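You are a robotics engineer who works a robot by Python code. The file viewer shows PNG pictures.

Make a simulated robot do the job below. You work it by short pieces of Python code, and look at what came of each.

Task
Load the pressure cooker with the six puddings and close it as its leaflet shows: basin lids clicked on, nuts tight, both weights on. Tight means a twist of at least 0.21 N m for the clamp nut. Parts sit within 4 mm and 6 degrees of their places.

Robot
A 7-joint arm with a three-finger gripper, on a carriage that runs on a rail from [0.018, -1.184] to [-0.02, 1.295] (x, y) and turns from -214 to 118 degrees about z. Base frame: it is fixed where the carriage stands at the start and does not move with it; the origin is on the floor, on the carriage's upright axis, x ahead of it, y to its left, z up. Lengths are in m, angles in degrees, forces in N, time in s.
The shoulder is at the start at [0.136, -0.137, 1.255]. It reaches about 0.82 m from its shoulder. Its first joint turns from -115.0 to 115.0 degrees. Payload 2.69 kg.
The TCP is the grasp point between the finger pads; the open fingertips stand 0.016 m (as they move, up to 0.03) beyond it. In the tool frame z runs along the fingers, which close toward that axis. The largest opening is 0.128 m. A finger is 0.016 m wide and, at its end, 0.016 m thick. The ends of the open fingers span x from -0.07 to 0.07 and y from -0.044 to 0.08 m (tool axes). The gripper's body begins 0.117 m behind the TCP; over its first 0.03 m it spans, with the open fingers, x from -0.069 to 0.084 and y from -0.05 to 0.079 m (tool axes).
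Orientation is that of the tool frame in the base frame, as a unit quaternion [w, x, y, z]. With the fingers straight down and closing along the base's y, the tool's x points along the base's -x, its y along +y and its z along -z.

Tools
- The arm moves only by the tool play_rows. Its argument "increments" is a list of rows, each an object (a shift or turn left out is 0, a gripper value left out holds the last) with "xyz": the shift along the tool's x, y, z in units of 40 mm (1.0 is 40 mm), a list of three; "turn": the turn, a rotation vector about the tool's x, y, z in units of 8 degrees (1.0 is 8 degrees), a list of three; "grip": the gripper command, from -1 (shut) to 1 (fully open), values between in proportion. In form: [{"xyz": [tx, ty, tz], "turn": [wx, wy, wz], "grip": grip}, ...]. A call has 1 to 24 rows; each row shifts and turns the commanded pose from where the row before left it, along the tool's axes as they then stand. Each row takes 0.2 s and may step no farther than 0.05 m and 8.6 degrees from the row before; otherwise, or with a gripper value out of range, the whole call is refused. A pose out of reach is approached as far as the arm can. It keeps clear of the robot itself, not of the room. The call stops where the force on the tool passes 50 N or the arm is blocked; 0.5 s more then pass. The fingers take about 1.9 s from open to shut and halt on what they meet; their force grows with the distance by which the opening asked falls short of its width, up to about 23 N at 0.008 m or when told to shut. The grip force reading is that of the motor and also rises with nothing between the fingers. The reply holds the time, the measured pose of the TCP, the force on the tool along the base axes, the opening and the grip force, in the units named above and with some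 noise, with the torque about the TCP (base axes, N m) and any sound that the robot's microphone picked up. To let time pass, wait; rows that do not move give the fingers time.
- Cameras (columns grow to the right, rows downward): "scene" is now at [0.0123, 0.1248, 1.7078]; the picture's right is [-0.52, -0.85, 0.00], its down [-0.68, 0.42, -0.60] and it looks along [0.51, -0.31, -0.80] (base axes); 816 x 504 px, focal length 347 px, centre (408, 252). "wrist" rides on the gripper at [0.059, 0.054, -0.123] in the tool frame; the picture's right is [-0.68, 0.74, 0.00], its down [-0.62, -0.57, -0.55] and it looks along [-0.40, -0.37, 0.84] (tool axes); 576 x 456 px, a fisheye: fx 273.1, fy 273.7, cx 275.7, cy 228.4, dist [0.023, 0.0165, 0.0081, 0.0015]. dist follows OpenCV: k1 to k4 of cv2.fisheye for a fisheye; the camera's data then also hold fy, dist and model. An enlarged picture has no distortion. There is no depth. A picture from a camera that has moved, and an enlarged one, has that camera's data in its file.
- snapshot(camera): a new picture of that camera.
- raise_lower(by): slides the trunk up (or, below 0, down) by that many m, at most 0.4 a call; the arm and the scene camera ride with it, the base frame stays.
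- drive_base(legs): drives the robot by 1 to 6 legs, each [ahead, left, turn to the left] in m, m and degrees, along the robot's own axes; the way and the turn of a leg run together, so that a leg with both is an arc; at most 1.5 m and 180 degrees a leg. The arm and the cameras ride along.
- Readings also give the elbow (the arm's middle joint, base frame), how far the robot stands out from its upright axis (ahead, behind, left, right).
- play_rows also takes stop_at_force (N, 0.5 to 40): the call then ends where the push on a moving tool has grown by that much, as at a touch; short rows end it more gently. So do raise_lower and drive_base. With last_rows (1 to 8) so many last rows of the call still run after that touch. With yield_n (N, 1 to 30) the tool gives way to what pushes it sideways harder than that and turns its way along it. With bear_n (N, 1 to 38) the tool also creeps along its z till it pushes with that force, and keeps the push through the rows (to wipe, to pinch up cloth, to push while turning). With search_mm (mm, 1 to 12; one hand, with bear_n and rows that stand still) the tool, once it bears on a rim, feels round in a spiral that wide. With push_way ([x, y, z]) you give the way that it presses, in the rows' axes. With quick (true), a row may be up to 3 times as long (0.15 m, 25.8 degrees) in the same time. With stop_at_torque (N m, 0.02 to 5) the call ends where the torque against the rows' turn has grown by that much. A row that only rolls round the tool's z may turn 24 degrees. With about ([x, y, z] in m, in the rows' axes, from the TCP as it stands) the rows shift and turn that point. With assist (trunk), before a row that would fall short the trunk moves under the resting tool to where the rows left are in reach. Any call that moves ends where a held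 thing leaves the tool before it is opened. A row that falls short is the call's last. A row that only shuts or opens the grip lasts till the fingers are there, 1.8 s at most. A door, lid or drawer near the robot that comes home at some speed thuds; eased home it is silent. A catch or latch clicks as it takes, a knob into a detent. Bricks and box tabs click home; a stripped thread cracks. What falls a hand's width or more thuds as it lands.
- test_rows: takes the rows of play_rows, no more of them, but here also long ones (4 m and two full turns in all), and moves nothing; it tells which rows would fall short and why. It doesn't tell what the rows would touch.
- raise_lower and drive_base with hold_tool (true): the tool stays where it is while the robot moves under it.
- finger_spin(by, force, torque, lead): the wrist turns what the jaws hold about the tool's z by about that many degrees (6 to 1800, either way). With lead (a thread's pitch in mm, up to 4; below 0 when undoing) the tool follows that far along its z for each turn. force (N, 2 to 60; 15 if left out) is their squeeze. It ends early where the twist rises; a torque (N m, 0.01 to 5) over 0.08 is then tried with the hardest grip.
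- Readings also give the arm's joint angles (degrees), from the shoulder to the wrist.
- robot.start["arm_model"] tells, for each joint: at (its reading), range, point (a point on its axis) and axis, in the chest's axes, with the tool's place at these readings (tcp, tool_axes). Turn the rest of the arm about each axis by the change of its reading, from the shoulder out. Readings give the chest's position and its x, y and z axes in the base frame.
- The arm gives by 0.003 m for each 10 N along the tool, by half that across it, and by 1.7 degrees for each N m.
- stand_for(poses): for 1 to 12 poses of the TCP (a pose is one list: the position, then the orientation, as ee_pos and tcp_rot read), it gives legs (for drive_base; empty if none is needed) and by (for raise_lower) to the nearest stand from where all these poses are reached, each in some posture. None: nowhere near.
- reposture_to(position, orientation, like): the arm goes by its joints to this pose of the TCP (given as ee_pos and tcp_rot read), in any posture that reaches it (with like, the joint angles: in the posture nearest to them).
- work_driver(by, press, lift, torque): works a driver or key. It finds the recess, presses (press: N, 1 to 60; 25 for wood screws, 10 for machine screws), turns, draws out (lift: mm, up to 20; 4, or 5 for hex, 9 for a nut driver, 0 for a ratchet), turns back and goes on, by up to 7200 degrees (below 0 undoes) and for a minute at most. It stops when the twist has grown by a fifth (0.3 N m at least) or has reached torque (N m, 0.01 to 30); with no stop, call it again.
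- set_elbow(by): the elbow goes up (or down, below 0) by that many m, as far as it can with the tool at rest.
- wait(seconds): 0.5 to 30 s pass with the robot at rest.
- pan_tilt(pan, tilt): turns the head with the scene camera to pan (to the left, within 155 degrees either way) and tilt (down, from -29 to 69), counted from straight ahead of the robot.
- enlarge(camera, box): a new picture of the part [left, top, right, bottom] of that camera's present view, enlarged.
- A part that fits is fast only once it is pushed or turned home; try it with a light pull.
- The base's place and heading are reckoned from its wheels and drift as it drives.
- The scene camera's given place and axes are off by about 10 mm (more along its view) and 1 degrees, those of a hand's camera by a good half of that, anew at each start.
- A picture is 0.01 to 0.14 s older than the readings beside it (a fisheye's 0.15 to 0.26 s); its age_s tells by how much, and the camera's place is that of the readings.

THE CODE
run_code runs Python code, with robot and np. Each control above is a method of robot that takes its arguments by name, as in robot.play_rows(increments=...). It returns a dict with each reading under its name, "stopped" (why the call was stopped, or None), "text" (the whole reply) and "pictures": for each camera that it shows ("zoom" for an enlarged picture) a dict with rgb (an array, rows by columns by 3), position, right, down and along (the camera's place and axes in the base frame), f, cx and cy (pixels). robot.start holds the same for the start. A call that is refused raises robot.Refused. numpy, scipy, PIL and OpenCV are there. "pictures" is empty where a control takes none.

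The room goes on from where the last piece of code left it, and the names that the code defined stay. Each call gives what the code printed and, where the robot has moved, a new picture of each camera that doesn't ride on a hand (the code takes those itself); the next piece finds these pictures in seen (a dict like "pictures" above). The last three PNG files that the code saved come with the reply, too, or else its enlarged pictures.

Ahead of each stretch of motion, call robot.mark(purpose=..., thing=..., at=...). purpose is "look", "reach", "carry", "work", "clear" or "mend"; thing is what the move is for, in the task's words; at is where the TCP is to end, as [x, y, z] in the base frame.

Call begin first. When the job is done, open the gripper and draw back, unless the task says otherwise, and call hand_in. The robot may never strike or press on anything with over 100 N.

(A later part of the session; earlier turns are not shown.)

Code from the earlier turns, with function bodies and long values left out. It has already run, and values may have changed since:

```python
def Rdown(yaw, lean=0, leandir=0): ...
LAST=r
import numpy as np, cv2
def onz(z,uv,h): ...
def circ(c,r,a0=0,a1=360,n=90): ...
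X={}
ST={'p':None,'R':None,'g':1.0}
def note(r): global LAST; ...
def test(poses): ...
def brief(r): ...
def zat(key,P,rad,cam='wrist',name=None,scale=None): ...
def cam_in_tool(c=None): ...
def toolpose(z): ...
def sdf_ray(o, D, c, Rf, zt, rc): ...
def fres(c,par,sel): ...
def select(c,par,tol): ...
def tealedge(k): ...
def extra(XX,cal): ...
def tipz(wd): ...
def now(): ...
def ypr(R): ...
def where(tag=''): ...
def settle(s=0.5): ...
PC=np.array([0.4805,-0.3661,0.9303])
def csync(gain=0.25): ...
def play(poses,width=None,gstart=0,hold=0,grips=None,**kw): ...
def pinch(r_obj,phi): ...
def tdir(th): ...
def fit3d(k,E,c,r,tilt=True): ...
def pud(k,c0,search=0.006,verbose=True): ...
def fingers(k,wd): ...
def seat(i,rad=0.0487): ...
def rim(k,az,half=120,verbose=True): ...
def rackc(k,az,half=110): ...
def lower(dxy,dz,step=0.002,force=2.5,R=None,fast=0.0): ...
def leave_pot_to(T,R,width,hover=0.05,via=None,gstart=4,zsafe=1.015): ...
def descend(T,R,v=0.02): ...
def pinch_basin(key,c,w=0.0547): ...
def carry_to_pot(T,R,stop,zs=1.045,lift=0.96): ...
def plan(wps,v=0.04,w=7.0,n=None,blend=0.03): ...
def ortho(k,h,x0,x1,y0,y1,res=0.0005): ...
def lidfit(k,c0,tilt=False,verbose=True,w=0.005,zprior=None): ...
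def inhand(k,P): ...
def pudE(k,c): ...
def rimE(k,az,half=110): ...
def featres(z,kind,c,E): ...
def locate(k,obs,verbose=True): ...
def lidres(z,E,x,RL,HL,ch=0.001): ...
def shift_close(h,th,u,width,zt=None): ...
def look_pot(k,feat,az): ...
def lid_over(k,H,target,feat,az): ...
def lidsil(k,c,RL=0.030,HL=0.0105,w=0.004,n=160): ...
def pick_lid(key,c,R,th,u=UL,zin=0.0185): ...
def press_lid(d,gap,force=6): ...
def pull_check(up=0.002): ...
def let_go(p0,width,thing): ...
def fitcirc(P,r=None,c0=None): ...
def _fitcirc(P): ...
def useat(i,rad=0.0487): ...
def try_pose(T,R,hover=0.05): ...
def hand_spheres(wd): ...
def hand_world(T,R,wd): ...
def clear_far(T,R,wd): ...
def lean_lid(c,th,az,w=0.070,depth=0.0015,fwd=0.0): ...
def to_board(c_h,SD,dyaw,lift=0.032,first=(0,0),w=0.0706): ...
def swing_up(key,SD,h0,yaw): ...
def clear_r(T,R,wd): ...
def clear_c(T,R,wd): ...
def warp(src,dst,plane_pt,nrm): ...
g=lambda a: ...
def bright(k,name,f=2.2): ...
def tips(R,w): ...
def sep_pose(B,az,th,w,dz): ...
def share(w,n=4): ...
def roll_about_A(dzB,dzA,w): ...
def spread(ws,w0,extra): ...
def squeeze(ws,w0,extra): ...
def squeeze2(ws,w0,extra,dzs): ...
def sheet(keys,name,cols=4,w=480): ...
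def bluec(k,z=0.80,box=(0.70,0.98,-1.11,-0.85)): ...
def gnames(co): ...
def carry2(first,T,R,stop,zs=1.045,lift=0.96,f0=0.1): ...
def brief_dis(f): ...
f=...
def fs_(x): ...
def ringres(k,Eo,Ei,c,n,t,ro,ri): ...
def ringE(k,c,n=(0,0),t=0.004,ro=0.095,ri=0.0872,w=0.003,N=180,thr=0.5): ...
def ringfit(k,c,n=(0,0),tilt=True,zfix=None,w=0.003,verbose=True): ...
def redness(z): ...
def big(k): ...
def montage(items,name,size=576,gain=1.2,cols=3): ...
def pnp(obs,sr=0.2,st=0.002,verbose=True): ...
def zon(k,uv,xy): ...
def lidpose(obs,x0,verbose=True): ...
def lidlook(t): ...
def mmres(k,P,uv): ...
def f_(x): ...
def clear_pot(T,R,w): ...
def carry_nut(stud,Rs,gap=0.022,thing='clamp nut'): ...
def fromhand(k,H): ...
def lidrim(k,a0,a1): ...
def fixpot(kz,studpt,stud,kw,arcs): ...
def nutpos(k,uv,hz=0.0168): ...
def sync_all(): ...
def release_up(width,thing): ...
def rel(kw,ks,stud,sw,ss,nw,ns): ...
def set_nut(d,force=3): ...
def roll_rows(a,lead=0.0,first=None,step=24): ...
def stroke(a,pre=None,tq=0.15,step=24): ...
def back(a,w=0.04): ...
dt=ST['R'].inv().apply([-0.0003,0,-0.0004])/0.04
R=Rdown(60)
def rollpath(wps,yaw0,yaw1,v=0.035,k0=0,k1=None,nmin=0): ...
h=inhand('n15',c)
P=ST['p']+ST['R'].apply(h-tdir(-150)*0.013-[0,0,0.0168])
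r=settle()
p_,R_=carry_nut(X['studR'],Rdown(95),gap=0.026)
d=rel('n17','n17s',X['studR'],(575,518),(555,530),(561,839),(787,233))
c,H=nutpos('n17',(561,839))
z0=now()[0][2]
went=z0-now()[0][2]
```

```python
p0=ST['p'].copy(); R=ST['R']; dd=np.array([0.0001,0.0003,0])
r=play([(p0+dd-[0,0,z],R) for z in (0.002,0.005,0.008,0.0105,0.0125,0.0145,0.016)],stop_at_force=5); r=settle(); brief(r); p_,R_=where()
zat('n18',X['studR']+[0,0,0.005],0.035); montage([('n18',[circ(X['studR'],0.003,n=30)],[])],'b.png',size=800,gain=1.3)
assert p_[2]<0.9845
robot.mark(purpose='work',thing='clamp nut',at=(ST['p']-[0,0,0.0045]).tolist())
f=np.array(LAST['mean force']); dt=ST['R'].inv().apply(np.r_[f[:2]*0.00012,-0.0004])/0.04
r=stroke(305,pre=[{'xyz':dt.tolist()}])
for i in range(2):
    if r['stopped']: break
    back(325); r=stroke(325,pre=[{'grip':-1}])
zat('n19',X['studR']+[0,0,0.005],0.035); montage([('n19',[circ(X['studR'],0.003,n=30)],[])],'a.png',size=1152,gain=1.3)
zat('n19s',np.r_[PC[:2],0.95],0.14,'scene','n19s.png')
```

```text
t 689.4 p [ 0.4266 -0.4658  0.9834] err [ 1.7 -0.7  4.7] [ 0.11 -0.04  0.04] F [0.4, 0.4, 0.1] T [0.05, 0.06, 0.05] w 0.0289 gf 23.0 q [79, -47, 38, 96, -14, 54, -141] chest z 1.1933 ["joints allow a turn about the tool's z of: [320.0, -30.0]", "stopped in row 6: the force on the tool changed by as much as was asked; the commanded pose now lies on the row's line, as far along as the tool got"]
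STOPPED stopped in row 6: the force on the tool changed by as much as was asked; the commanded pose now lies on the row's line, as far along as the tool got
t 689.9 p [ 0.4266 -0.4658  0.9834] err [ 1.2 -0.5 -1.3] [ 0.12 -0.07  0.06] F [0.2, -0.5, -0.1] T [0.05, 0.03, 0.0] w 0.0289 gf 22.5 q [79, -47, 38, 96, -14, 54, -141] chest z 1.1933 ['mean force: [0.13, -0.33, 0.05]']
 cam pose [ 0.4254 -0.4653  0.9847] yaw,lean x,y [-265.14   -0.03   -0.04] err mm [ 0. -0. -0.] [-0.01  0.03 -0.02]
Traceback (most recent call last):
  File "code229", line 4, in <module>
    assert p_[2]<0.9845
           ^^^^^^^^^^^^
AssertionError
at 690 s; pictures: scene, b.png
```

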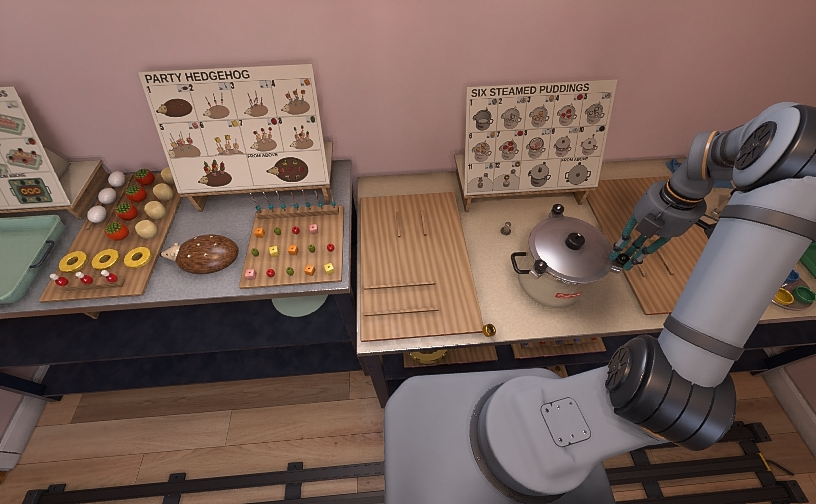

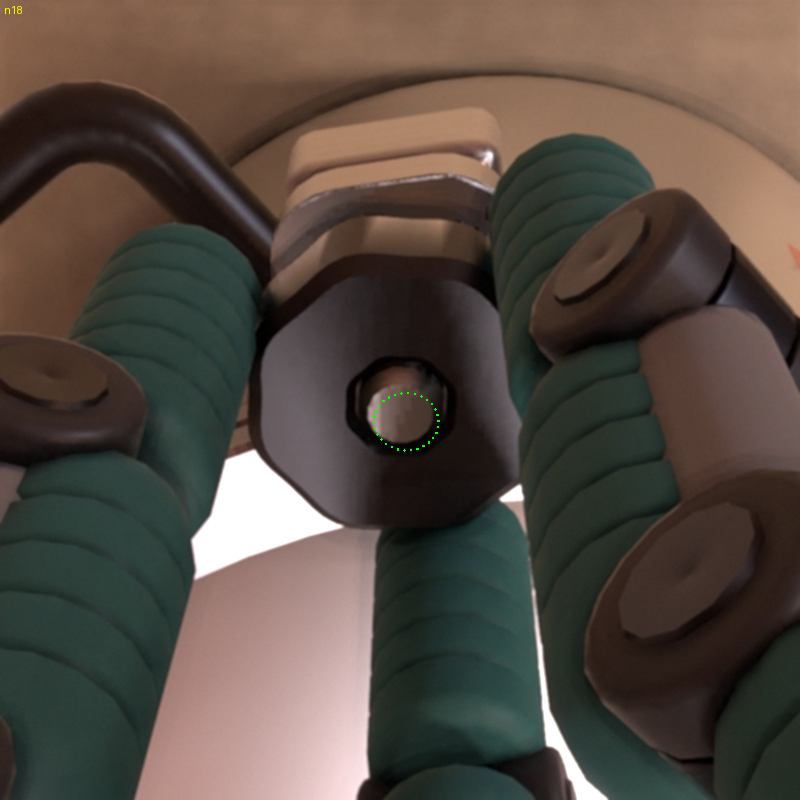

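```python
robot.mark(purpose='work',thing='clamp nut',at=(ST['p']-[0,0,0.0045]).tolist())
r=stroke(305,pre=[{'xyz':[0,0,0.0005/0.04]}])
for i in range(2):
    if r['stopped']: break
    back(325); r=stroke(325,pre=[{'grip':-1}])
zat('n19',X['studR']+[0,0,0.005],0.035); montage([('n19',[circ(X['studR'],0.003,n=30)],[])],'a.png',size=1152,gain=1.3)
zat('n19s',np.r_[PC[:2],0.95],0.14,'scene','n19s.png')
```

```text
stroke 305 t 693.0 p [0.426, -0.4656, 0.9829] F [3.4, 2.0, 2.3] T [-0.02, 0.03, 0.03] w 0.0289 q [52.2, -10.6, 32.2, 107.6, -12.1, 46.6, 156.1] None ["joints allow a turn about the tool's z of: [20.0, -330.0]"]
back 325 t 697.3 p [0.4251, -0.4662, 0.9806] F [0.2, -0.4, 0.0] q [77.8, -45.3, 37.3, 97.0, -13.9, 53.3, -162.1] None ["joints allow a turn about the tool's z of: [340.0, -10.0]"]
stroke 325 t 702.2 p [0.4263, -0.4665, 0.9801] F [3.4, 2.9, 2.8] T [0.02, 0.01, 0.0] w 0.0283 q [51.8, -10.1, 32.4, 107.7, -12.0, 46.3, 156.1] None ["joints allow a turn about the tool's z of: [20.0, -330.0]"]
back 325 t 706.3 p [0.4253, -0.4663, 0.9814] F [-0.9, 0.3, 0.0] q [77.6, -45.1, 37.4, 97.1, -13.8, 53.0, -162.2] None ["joints allow a turn about the tool's z of: [340.0, -10.0]"]
stroke 325 t 710.1 p [0.4257, -0.4653, 0.9799] F [4.5, 2.0, 1.7] T [0.0, 0.02, 0.05] w 0.0287 q [51.2, -9.0, 32.5, 107.6, -11.8, 46.5, 155.5] None ["joints allow a turn about the tool's z of: [20.0, -330.0]"]
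at 710 s; pictures: scene, a.png, n19s.png
```

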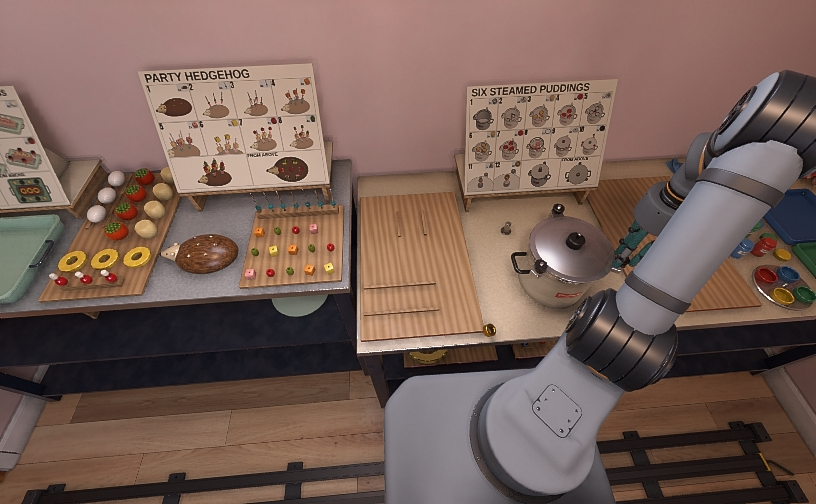

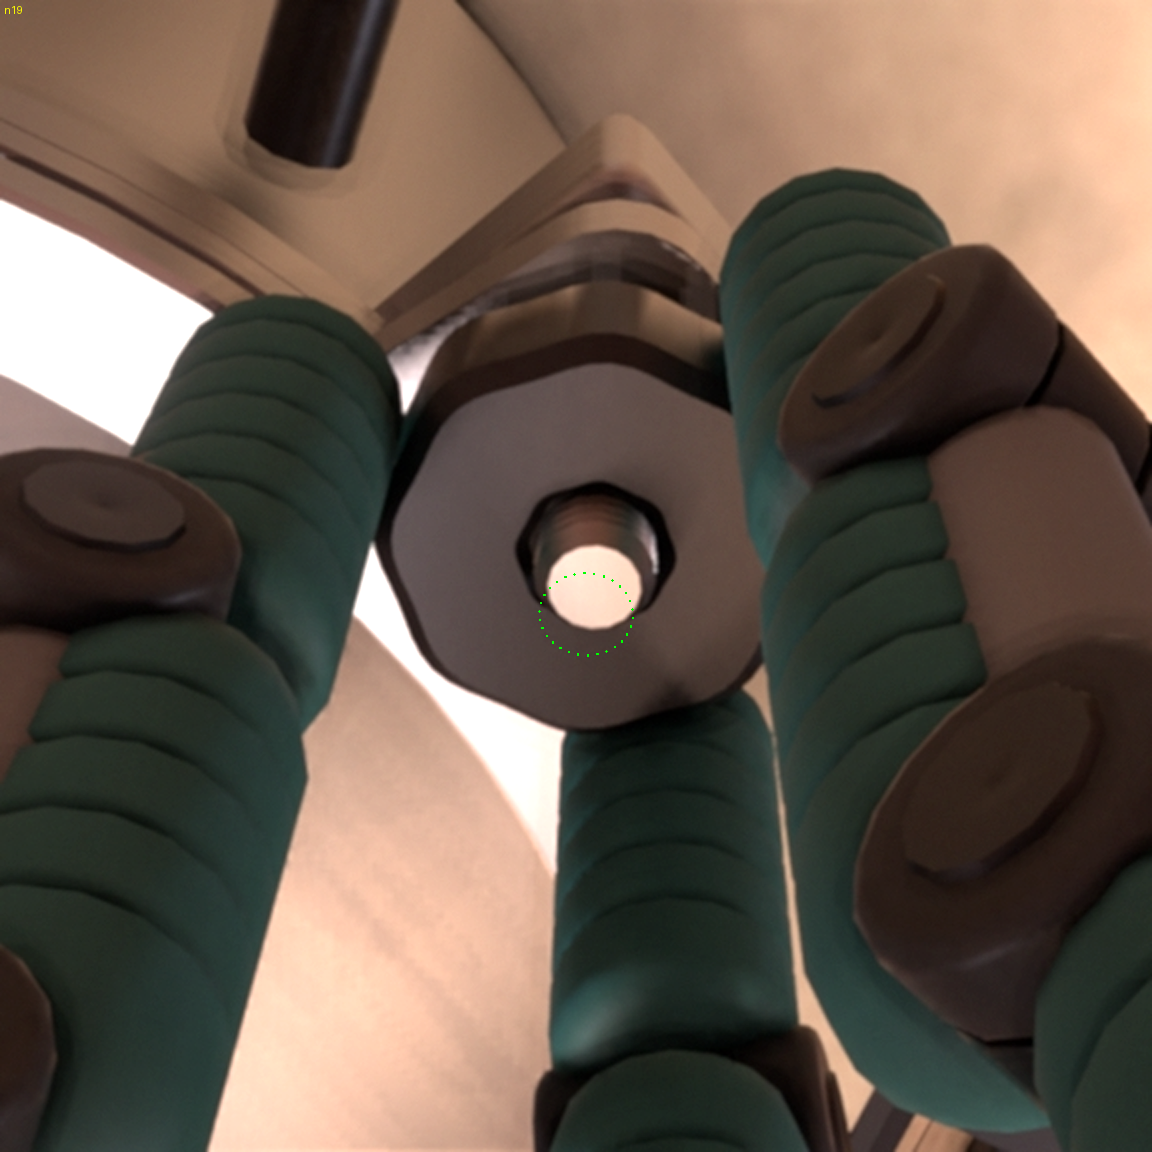

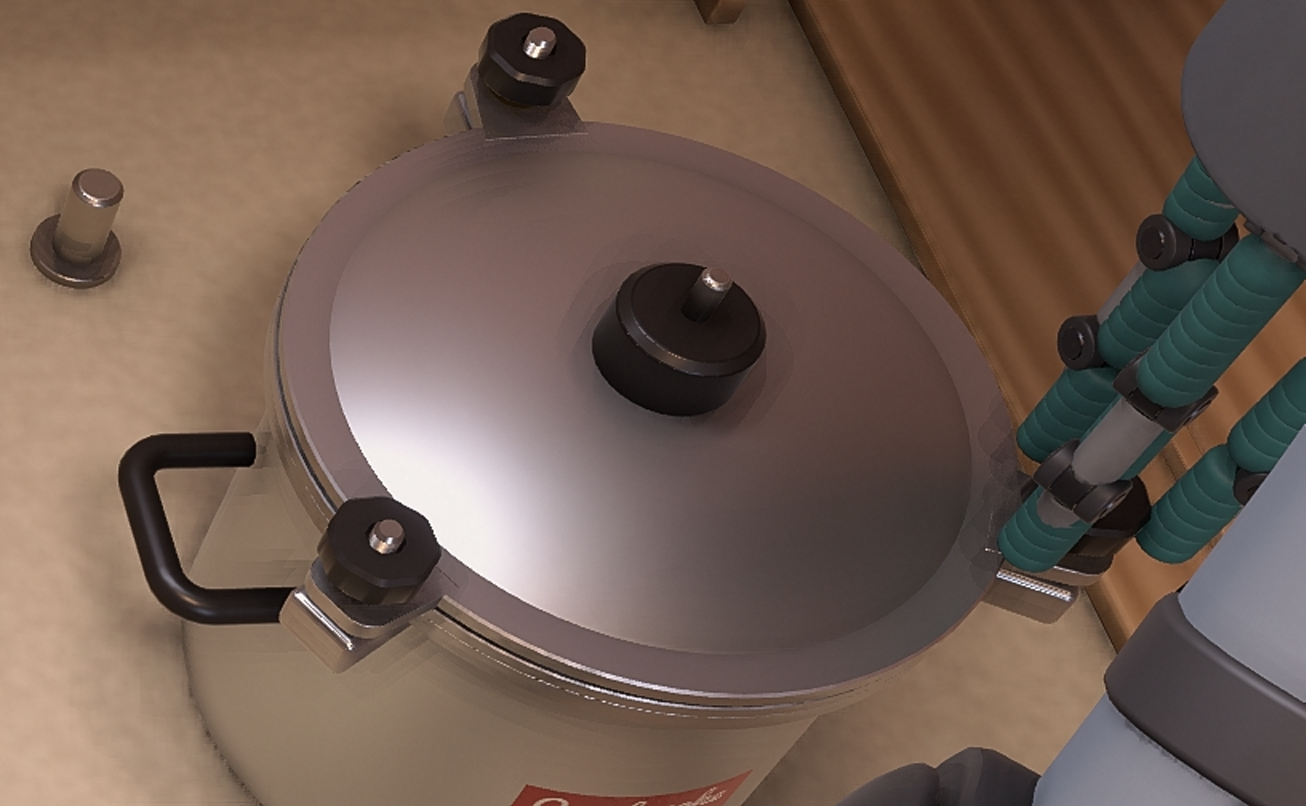

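```python
r=note(robot.finger_spin(by=540,force=15,torque=0.32,lead=1.25)); print(r['text'])
r=settle(); sync_all(); print(ST['p'],ypr(ST['R']))
zat('n20',X['studR']+[0,0,0.005],0.035); montage([('n20',[circ(X['studR'],0.003,n=30)],[])],'a.png',size=1152,gain=1.3)
zat('n20s',np.r_[PC[:2],0.95],0.14,'scene','n20s.png')
```

```text
t: 730.8
ee_pos: [0.4257, -0.4671, 0.9783]
tcp_rot: [-0.003, 0.883, 0.469, 0.0]
ft_force: [-0.5, 0.5, 0.5]
mean force: [0.2, -0.09, -0.12]
ft_torque: [-0.01, 0.03, 0.02]
grip_width: 0.0436
gripper_force: 0.1
joint angles: [51.3, -9.3, 32.8, 107.3, -12.1, 46.7, 69.6]
elbow: [0.2952, -0.3469, 1.4174]
trunk travel left (down, up): [-0.809, 0.181]
robot x, y, heading: [-0.0018, -0.1016, -0.2]
stands out: [0.528, 0.218, 1.609, 1.295]
chest position: [0.0016, -0.1011, 1.1922]
chest axes: [[1.0, -0.0031, 0.0], [0.0031, 1.0, 0.0], [0.0, 0.0, 1.0]]
head pan, tilt: [-3.0, 55.9]
fingers rolled: 134.0
strokes: 3
stopped: the twist at the wrist rose to the torque asked for
[ 0.426  -0.4651  0.9777] [-124.     -0.2     0.31]
at 731 s; pictures: scene, a.png, n20s.png
```

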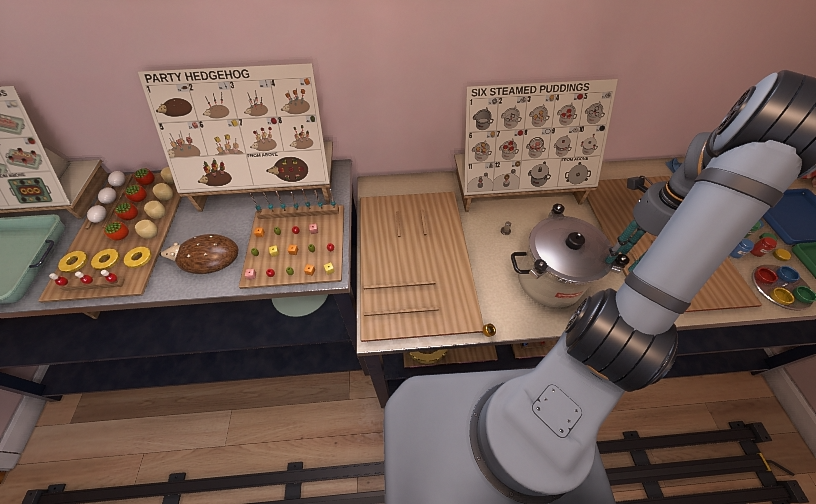

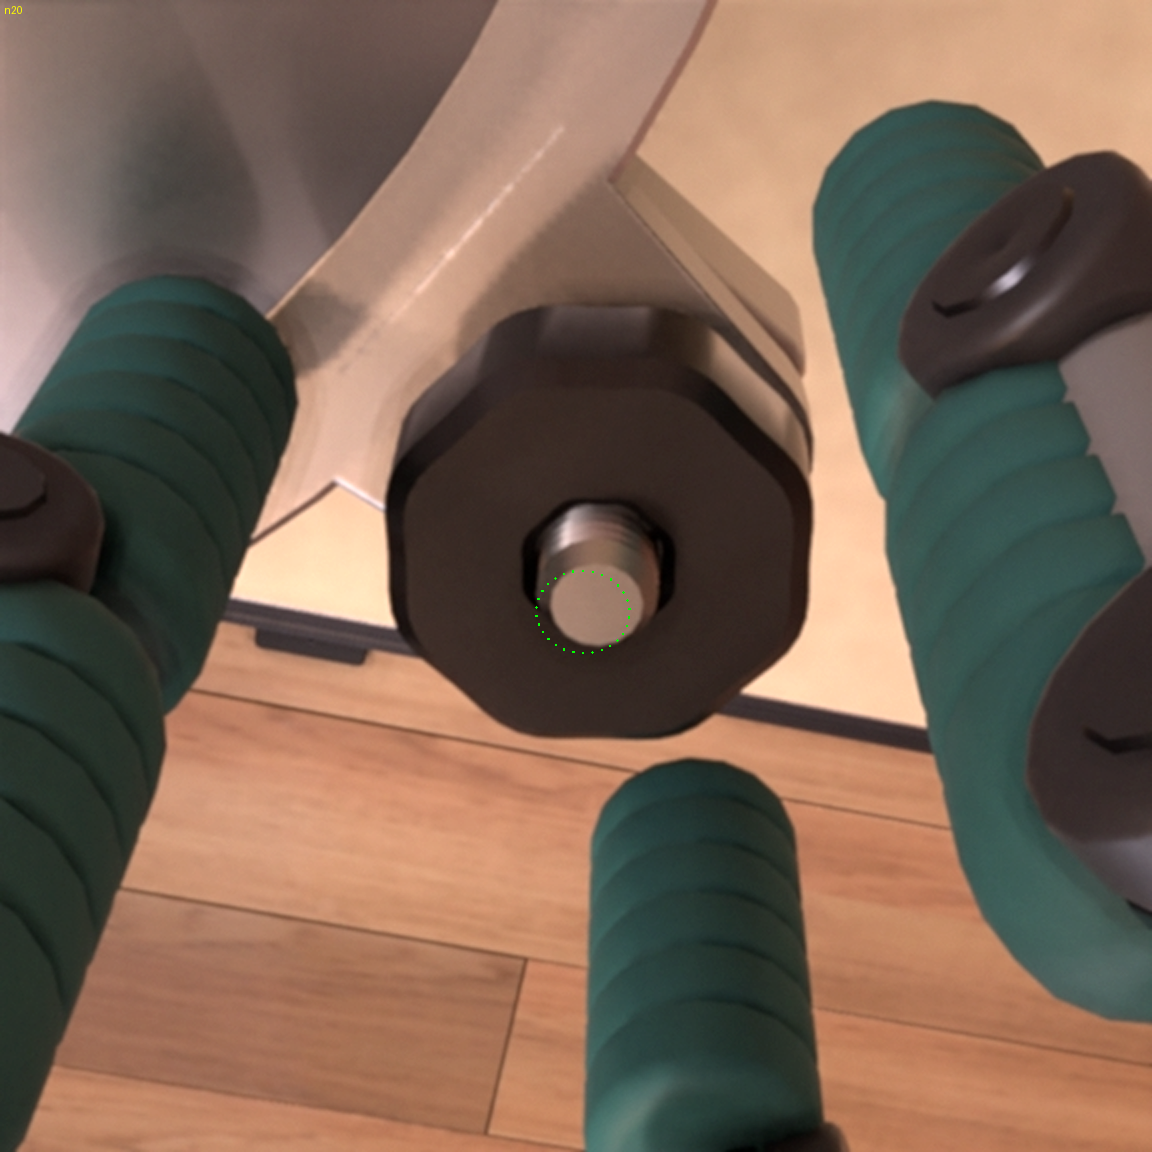

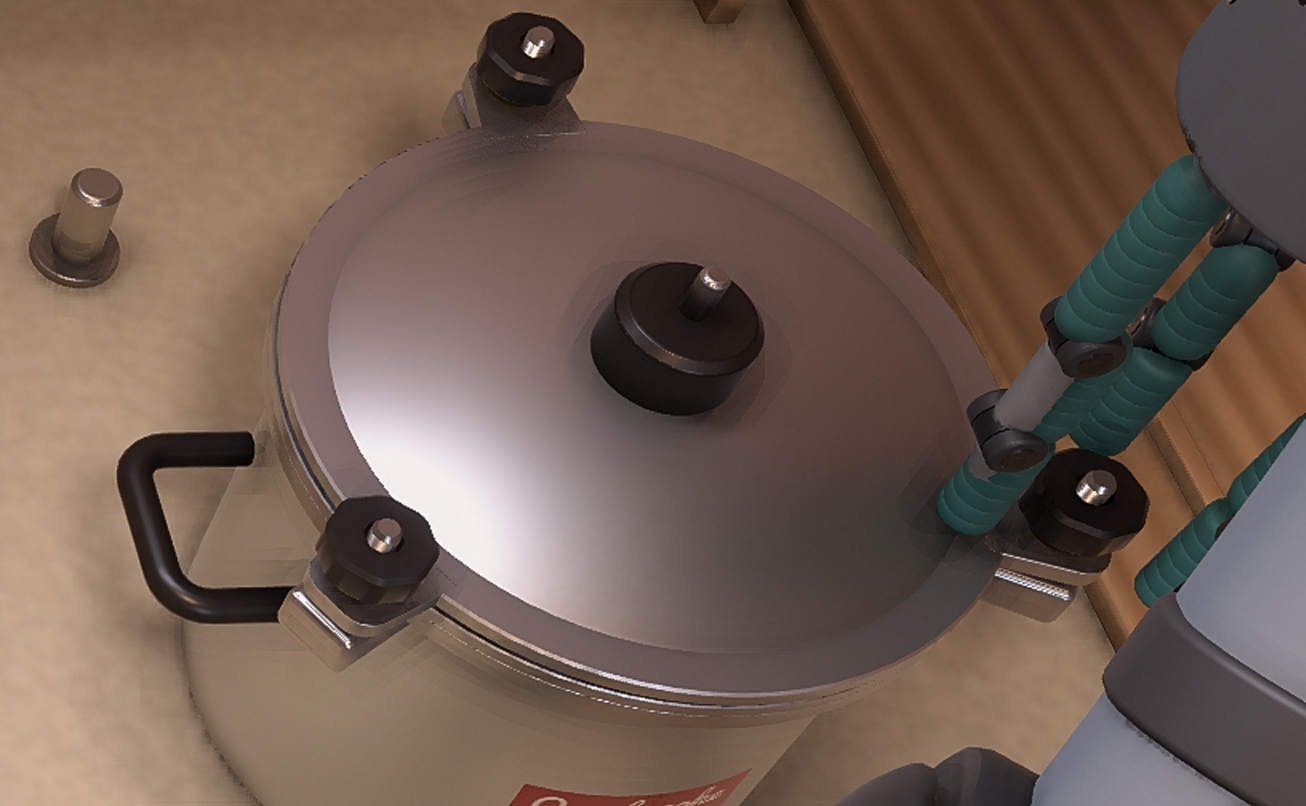

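```python
def to_nut(stud,yaw,key,via=None):
    p0=ST['p'].copy(); y0=ypr(ST['R'])[0]; y0=(y0+360-120)%360-240
    T=np.r_[stud[:2]+[0,0.001],0.9785]; robot.mark(purpose='reach',thing='clamp nut',at=T.tolist())
    p=rollpath([np.r_[p0[:2],1.025]]+([via] if via is not None else [])+[np.r_[T[:2],1.025],np.r_[T[:2],1.008]],y0,yaw,k0=1,v=0.03)
    t=test(p); print(y0,len(p),t,np.min([clear_pot(q,R_,0.044) for q,R_ in p[2:]],0)); assert t.startswith('every')
    play(p,quick=True); settle(); csync(0.8)
    zat(key,stud,0.035); montage([(key,[circ(stud,0.003,n=30)],[])],'a.png',size=1152,gain=1.3); where()
to_nut(X['studL'],62,'n21')
```

```text
-124.0 10 every row is in reach [  9.9  11.   54.8 316.6]
t 733.9 p [ 0.4239 -0.2692  1.0069] err [ 0.9 -1.  -1.1] [-0.21 -0.15  0.16] F [0.2, 0.9, -0.7] T [-0.01, -0.03, 0.01] w 0.0436 gf 0.0 q [55, -48, 16, 129, -10, 41, -81] chest z 1.1922 ["joints allow a turn about the tool's z of: [270.0, -90.0]"]
 cam pose [ 0.4227 -0.2677  1.0065] yaw,lean x,y [61.87 -0.1   0.27] err mm [0. 0. 0.] [-0.01 -0.02 -0.03]
at 734 s; pictures: scene, a.png
```

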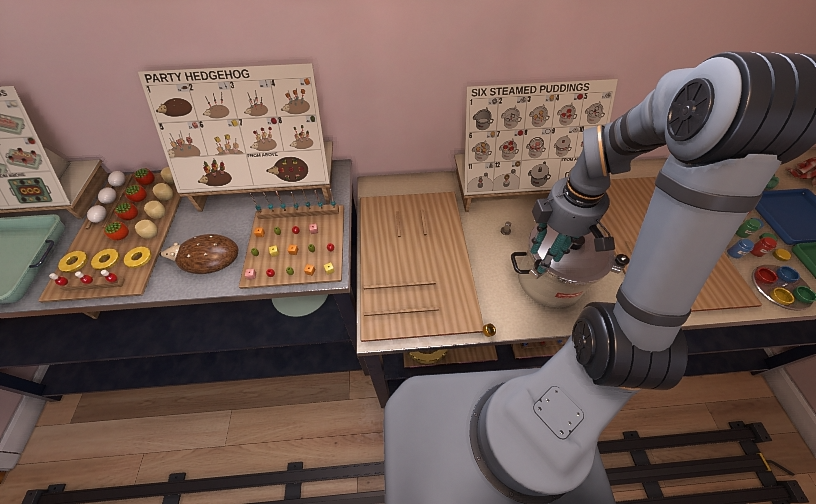

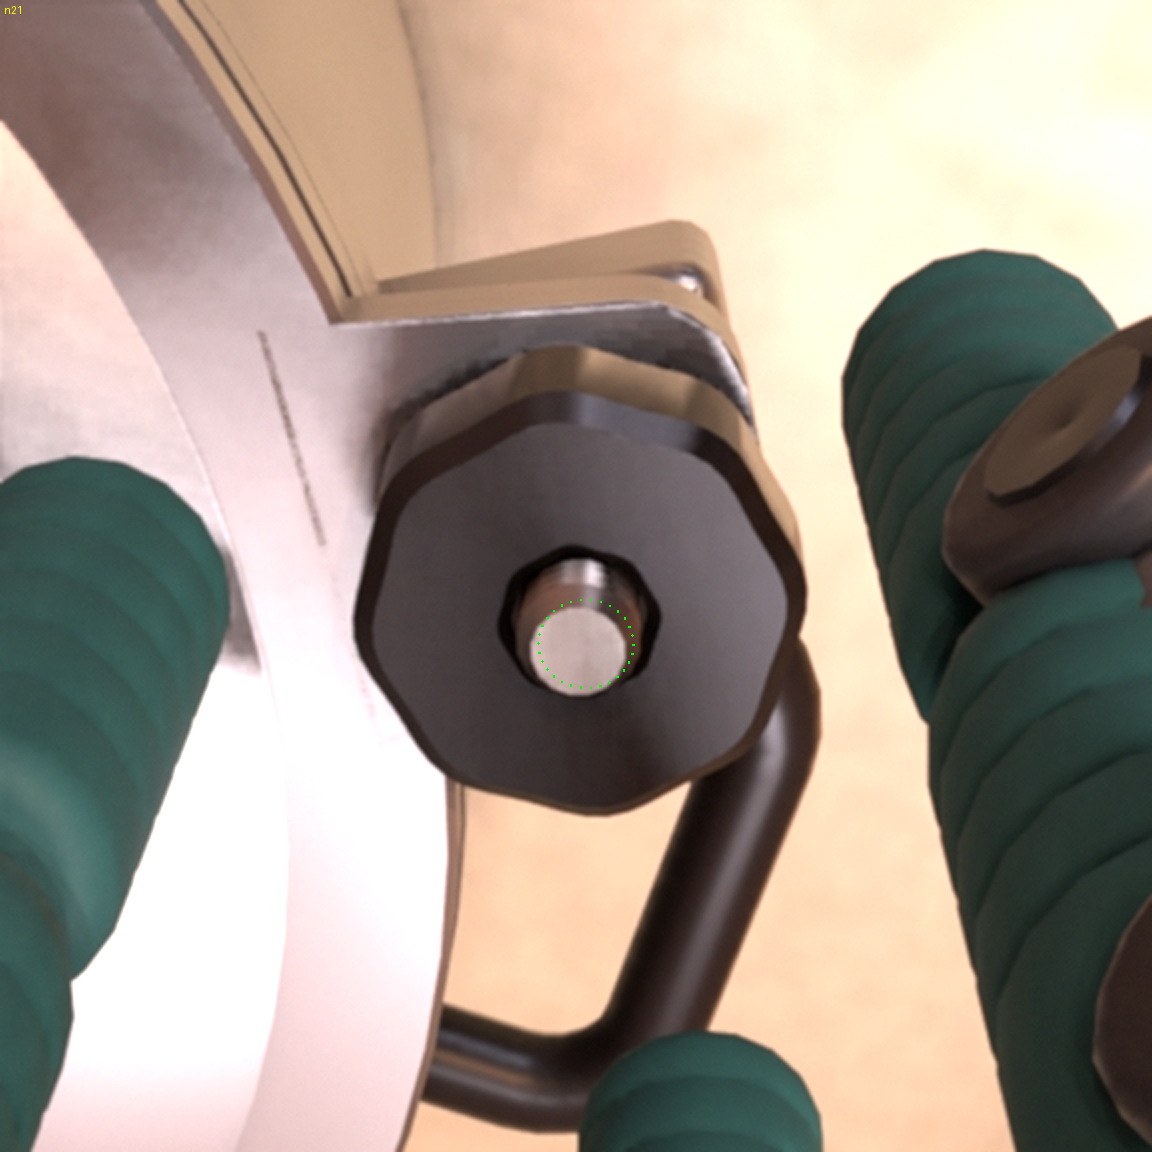

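```python
def tighten(stud,key,uv,yaw):
    s=onz(key,uv,0.9667); h=inhand(key,s); print(h)
    P=ST['p']+ST['R'].apply(h)+[0,0,0.0115]
    descend(P,Rdown(yaw)); r=settle(); brief(r)
    zat(key+'b',stud+[0,0,0.005],0.035)
    robot.mark(purpose='work',thing='clamp nut',at=P.tolist())
    r=note(robot.finger_spin(by=540,force=15,torque=0.32,lead=1.25)); print([l for l in r['text'].split('\n') if any(w in l for w in ('rolled','strokes','stopped','heard','joint angles','t:'))])
    r=settle(); sync_all(); print(ST['p'],ypr(ST['R']))
    zat(key+'c',stud+[0,0,0.005],0.035); montage([(key+'b',[],[]),(key+'c',[],[])],'a.png',size=900,cols=2,gain=1.3)
    zat(key+'s',np.r_[PC[:2],0.95],0.14,'scene','b.png')
tighten(X['studL'],'n21',(578,651),62)
```

```text
[ 0.0004 -0.0012  0.0398]
t 735.2 p [ 0.4252 -0.2697  0.9791] err [ 1.7 -1.3  0.9] [ 0.14  0.22 -0.15] F [0.2, 0.2, 0.2] T [-0.04, 0.0, 0.01] w 0.0436 gf 0.0 q [58, -51, 22, 129, -8, 34, -78] chest z 1.1918 ["joints allow a turn about the tool's z of: [270.0, -90.0]"]
t 735.7 p [ 0.425  -0.2698  0.9796] err [ 1.5 -1.4  1.4] [ 0.26  0.02 -0.15] F [0.4, 0.2, 0.2] T [0.01, -0.02, 0.0] w 0.0436 gf 0.1 q [58, -51, 22, 129, -8, 34, -78] chest z 1.1918 ['mean force: [0.0, 0.27, 0.23]']
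['t: 750.1', 'tcp_rot: [0.0, 0.43, 0.903, -0.002]', 'joint angles: [43.3, -29.9, 18.3, 135.9, -7.9, 29.9, 30.0]', 'stands out: [0.496, 0.219, 1.609, 1.295]', 'head pan, tilt: [-3.0, 55.9]', 'fingers rolled: 157.0', 'strokes: 3', 'stopped: the twist at the wrist rose to the torque asked for']
[ 0.4236 -0.2686  0.9795] [-50.96  -0.04  -0.17]
at 751 s; pictures: scene, a.png, b.png
```

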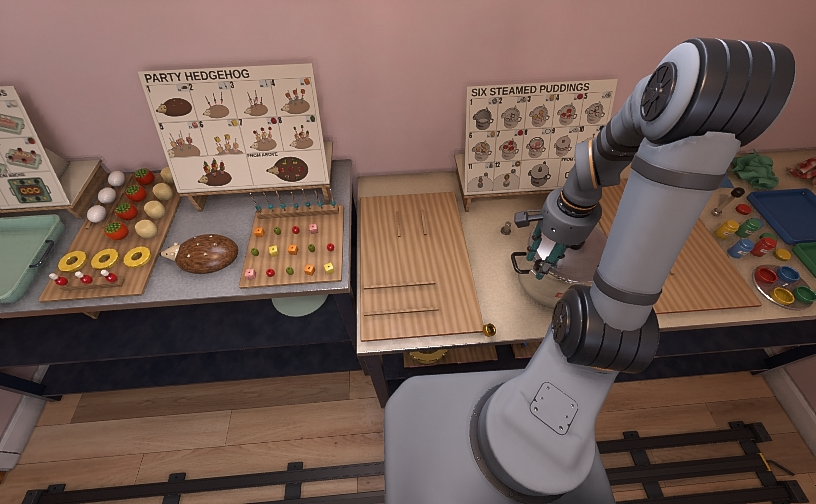

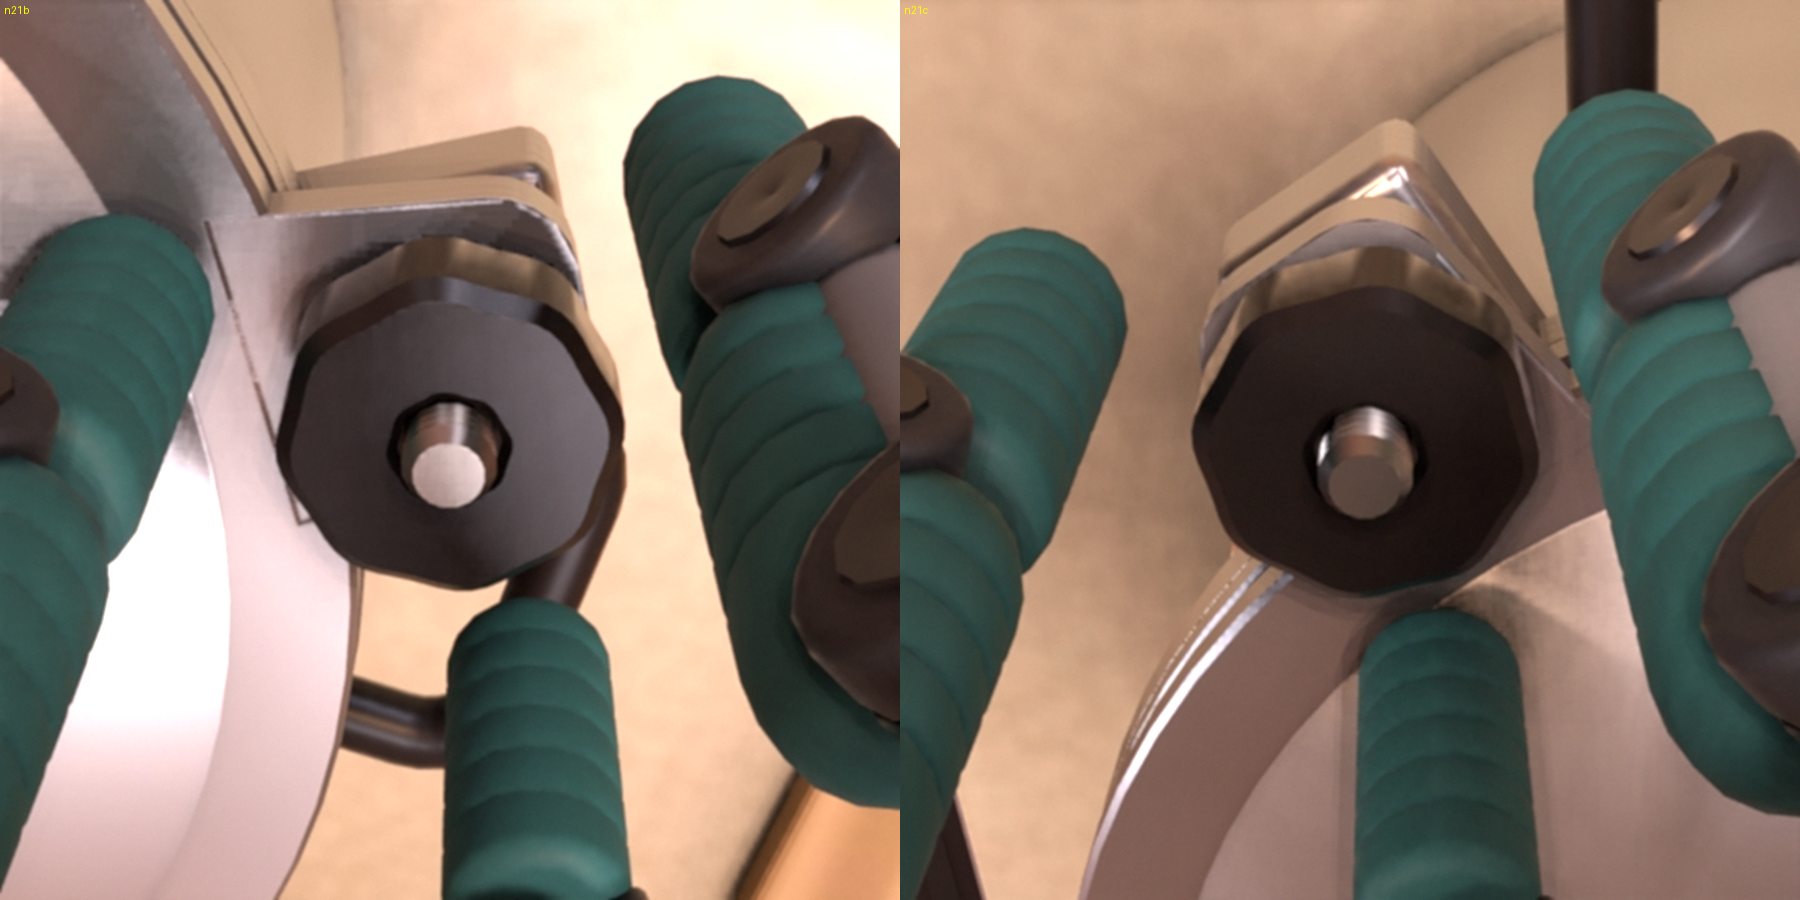

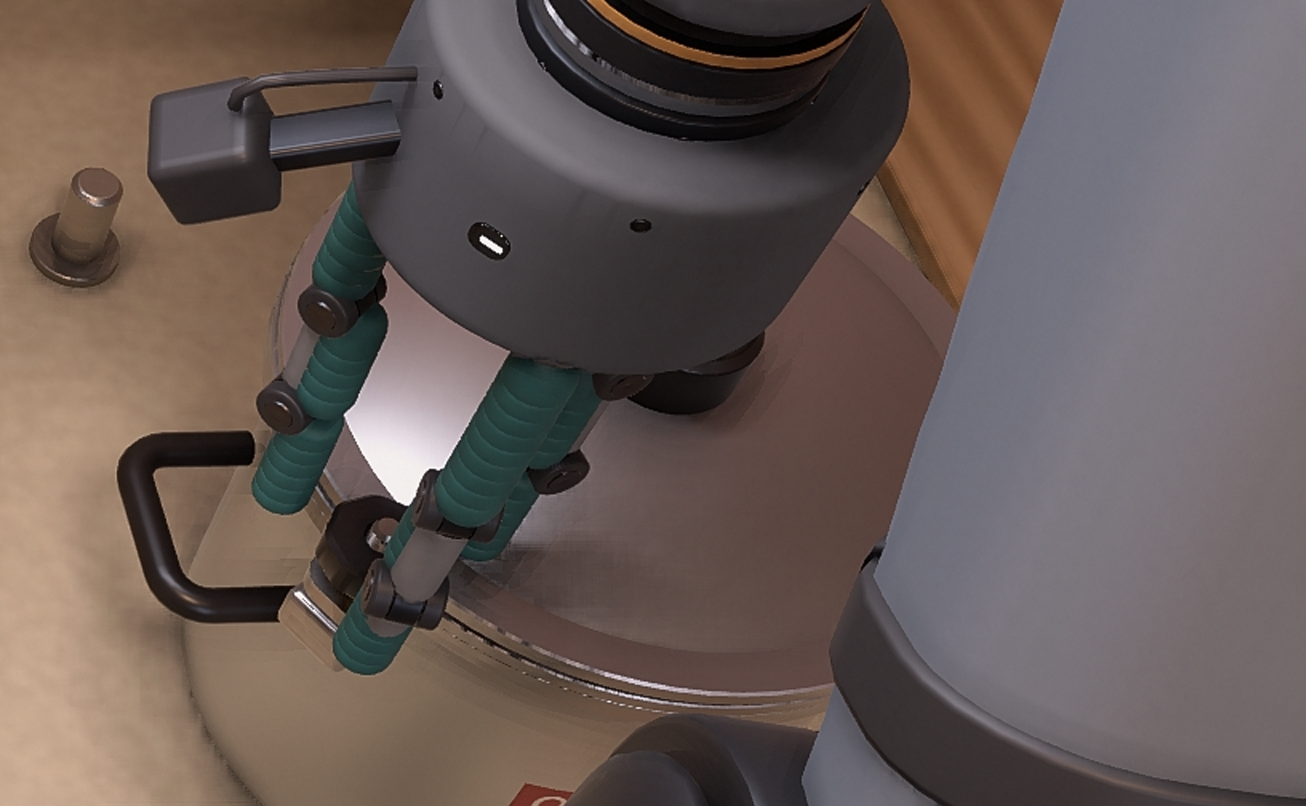

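```python
to_nut(X['studB'],42,'n22',via=[0.52,-0.30,1.028])
```

```text
-50.95999999999998 10 every row is in reach [ 19.   11.4  72.8 165.6]
t 753.1 p [ 0.5941 -0.3643  1.0061] err [ 1.  -0.8 -1.9] [-0.06  0.24  0.35] F [0.4, 0.4, 0.3] T [-0.01, -0.05, 0.01] w 0.0441 gf 0.2 q [44, -24, 45, 74, -20, 71, -82] chest z 1.1919 ["joints allow a turn about the tool's z of: [260.0, -90.0]"]
 cam pose [ 0.593  -0.3632  1.0074] yaw,lean x,y [41.94 -0.08 -0.25] err mm [0. 0. 0.] [-0.02  0.01 -0.01]
at 754 s; pictures: scene, a.png
```

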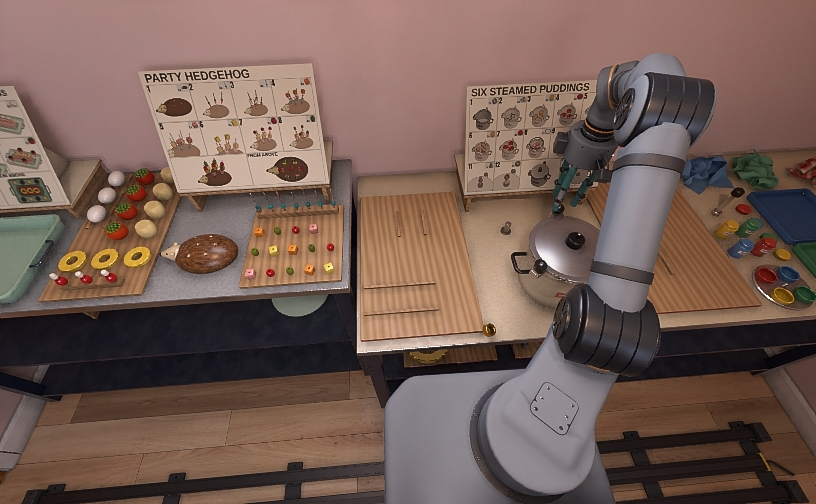

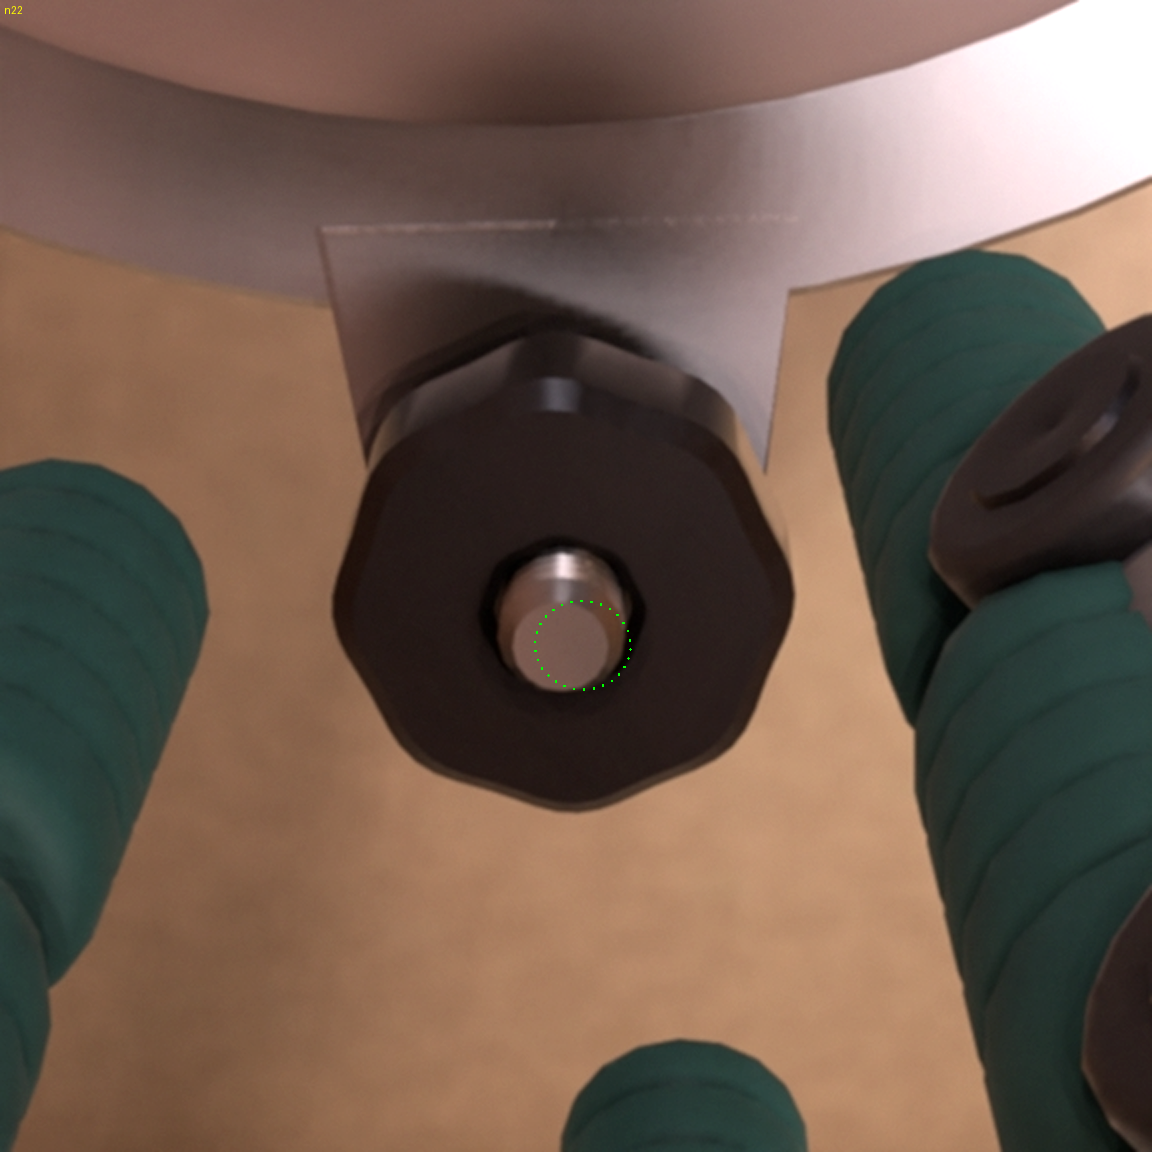

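```python
tighten(X['studB'],'n22',(560,646),42)
```

```text
[ 0.0007 -0.001   0.0407]
t 754.6 p [ 0.5943 -0.3672  0.978 ] err [ 1.2 -2.6 -0.2] [0.21 0.08 0.09] F [0.0, 0.1, 0.7] T [0.01, -0.03, 0.01] w 0.0441 gf 0.1 q [45, -24, 48, 76, -18, 66, -80] chest z 1.1918 ["joints allow a turn about the tool's z of: [260.0, -90.0]"]
t 755.1 p [ 0.5943 -0.3671  0.9782] err [ 1.2 -2.5  0. ] [0.21 0.08 0.09] F [0.3, -0.5, 0.4] T [0.0, 0.0, -0.01] w 0.0441 gf 0.0 q [44, -24, 48, 76, -18, 66, -81] chest z 1.1918 ['mean force: [0.07, 0.07, -0.12]']
['t: 765.8', 'tcp_rot: [0.001, -0.094, 0.996, 0.002]', 'joint angles: [41.6, -20.6, 47.1, 77.6, -17.3, 64.8, -49.8]', 'stands out: [0.658, 0.219, 1.609, 1.295]', 'head pan, tilt: [-3.0, 55.9]', 'fingers rolled: 20.0', 'strokes: 2', 'stopped: the twist at the wrist rose to the torque asked for']
[ 0.5933 -0.3645  0.9773] [10.64  0.13  0.19]
at 766 s; pictures: scene, a.png, b.png
```

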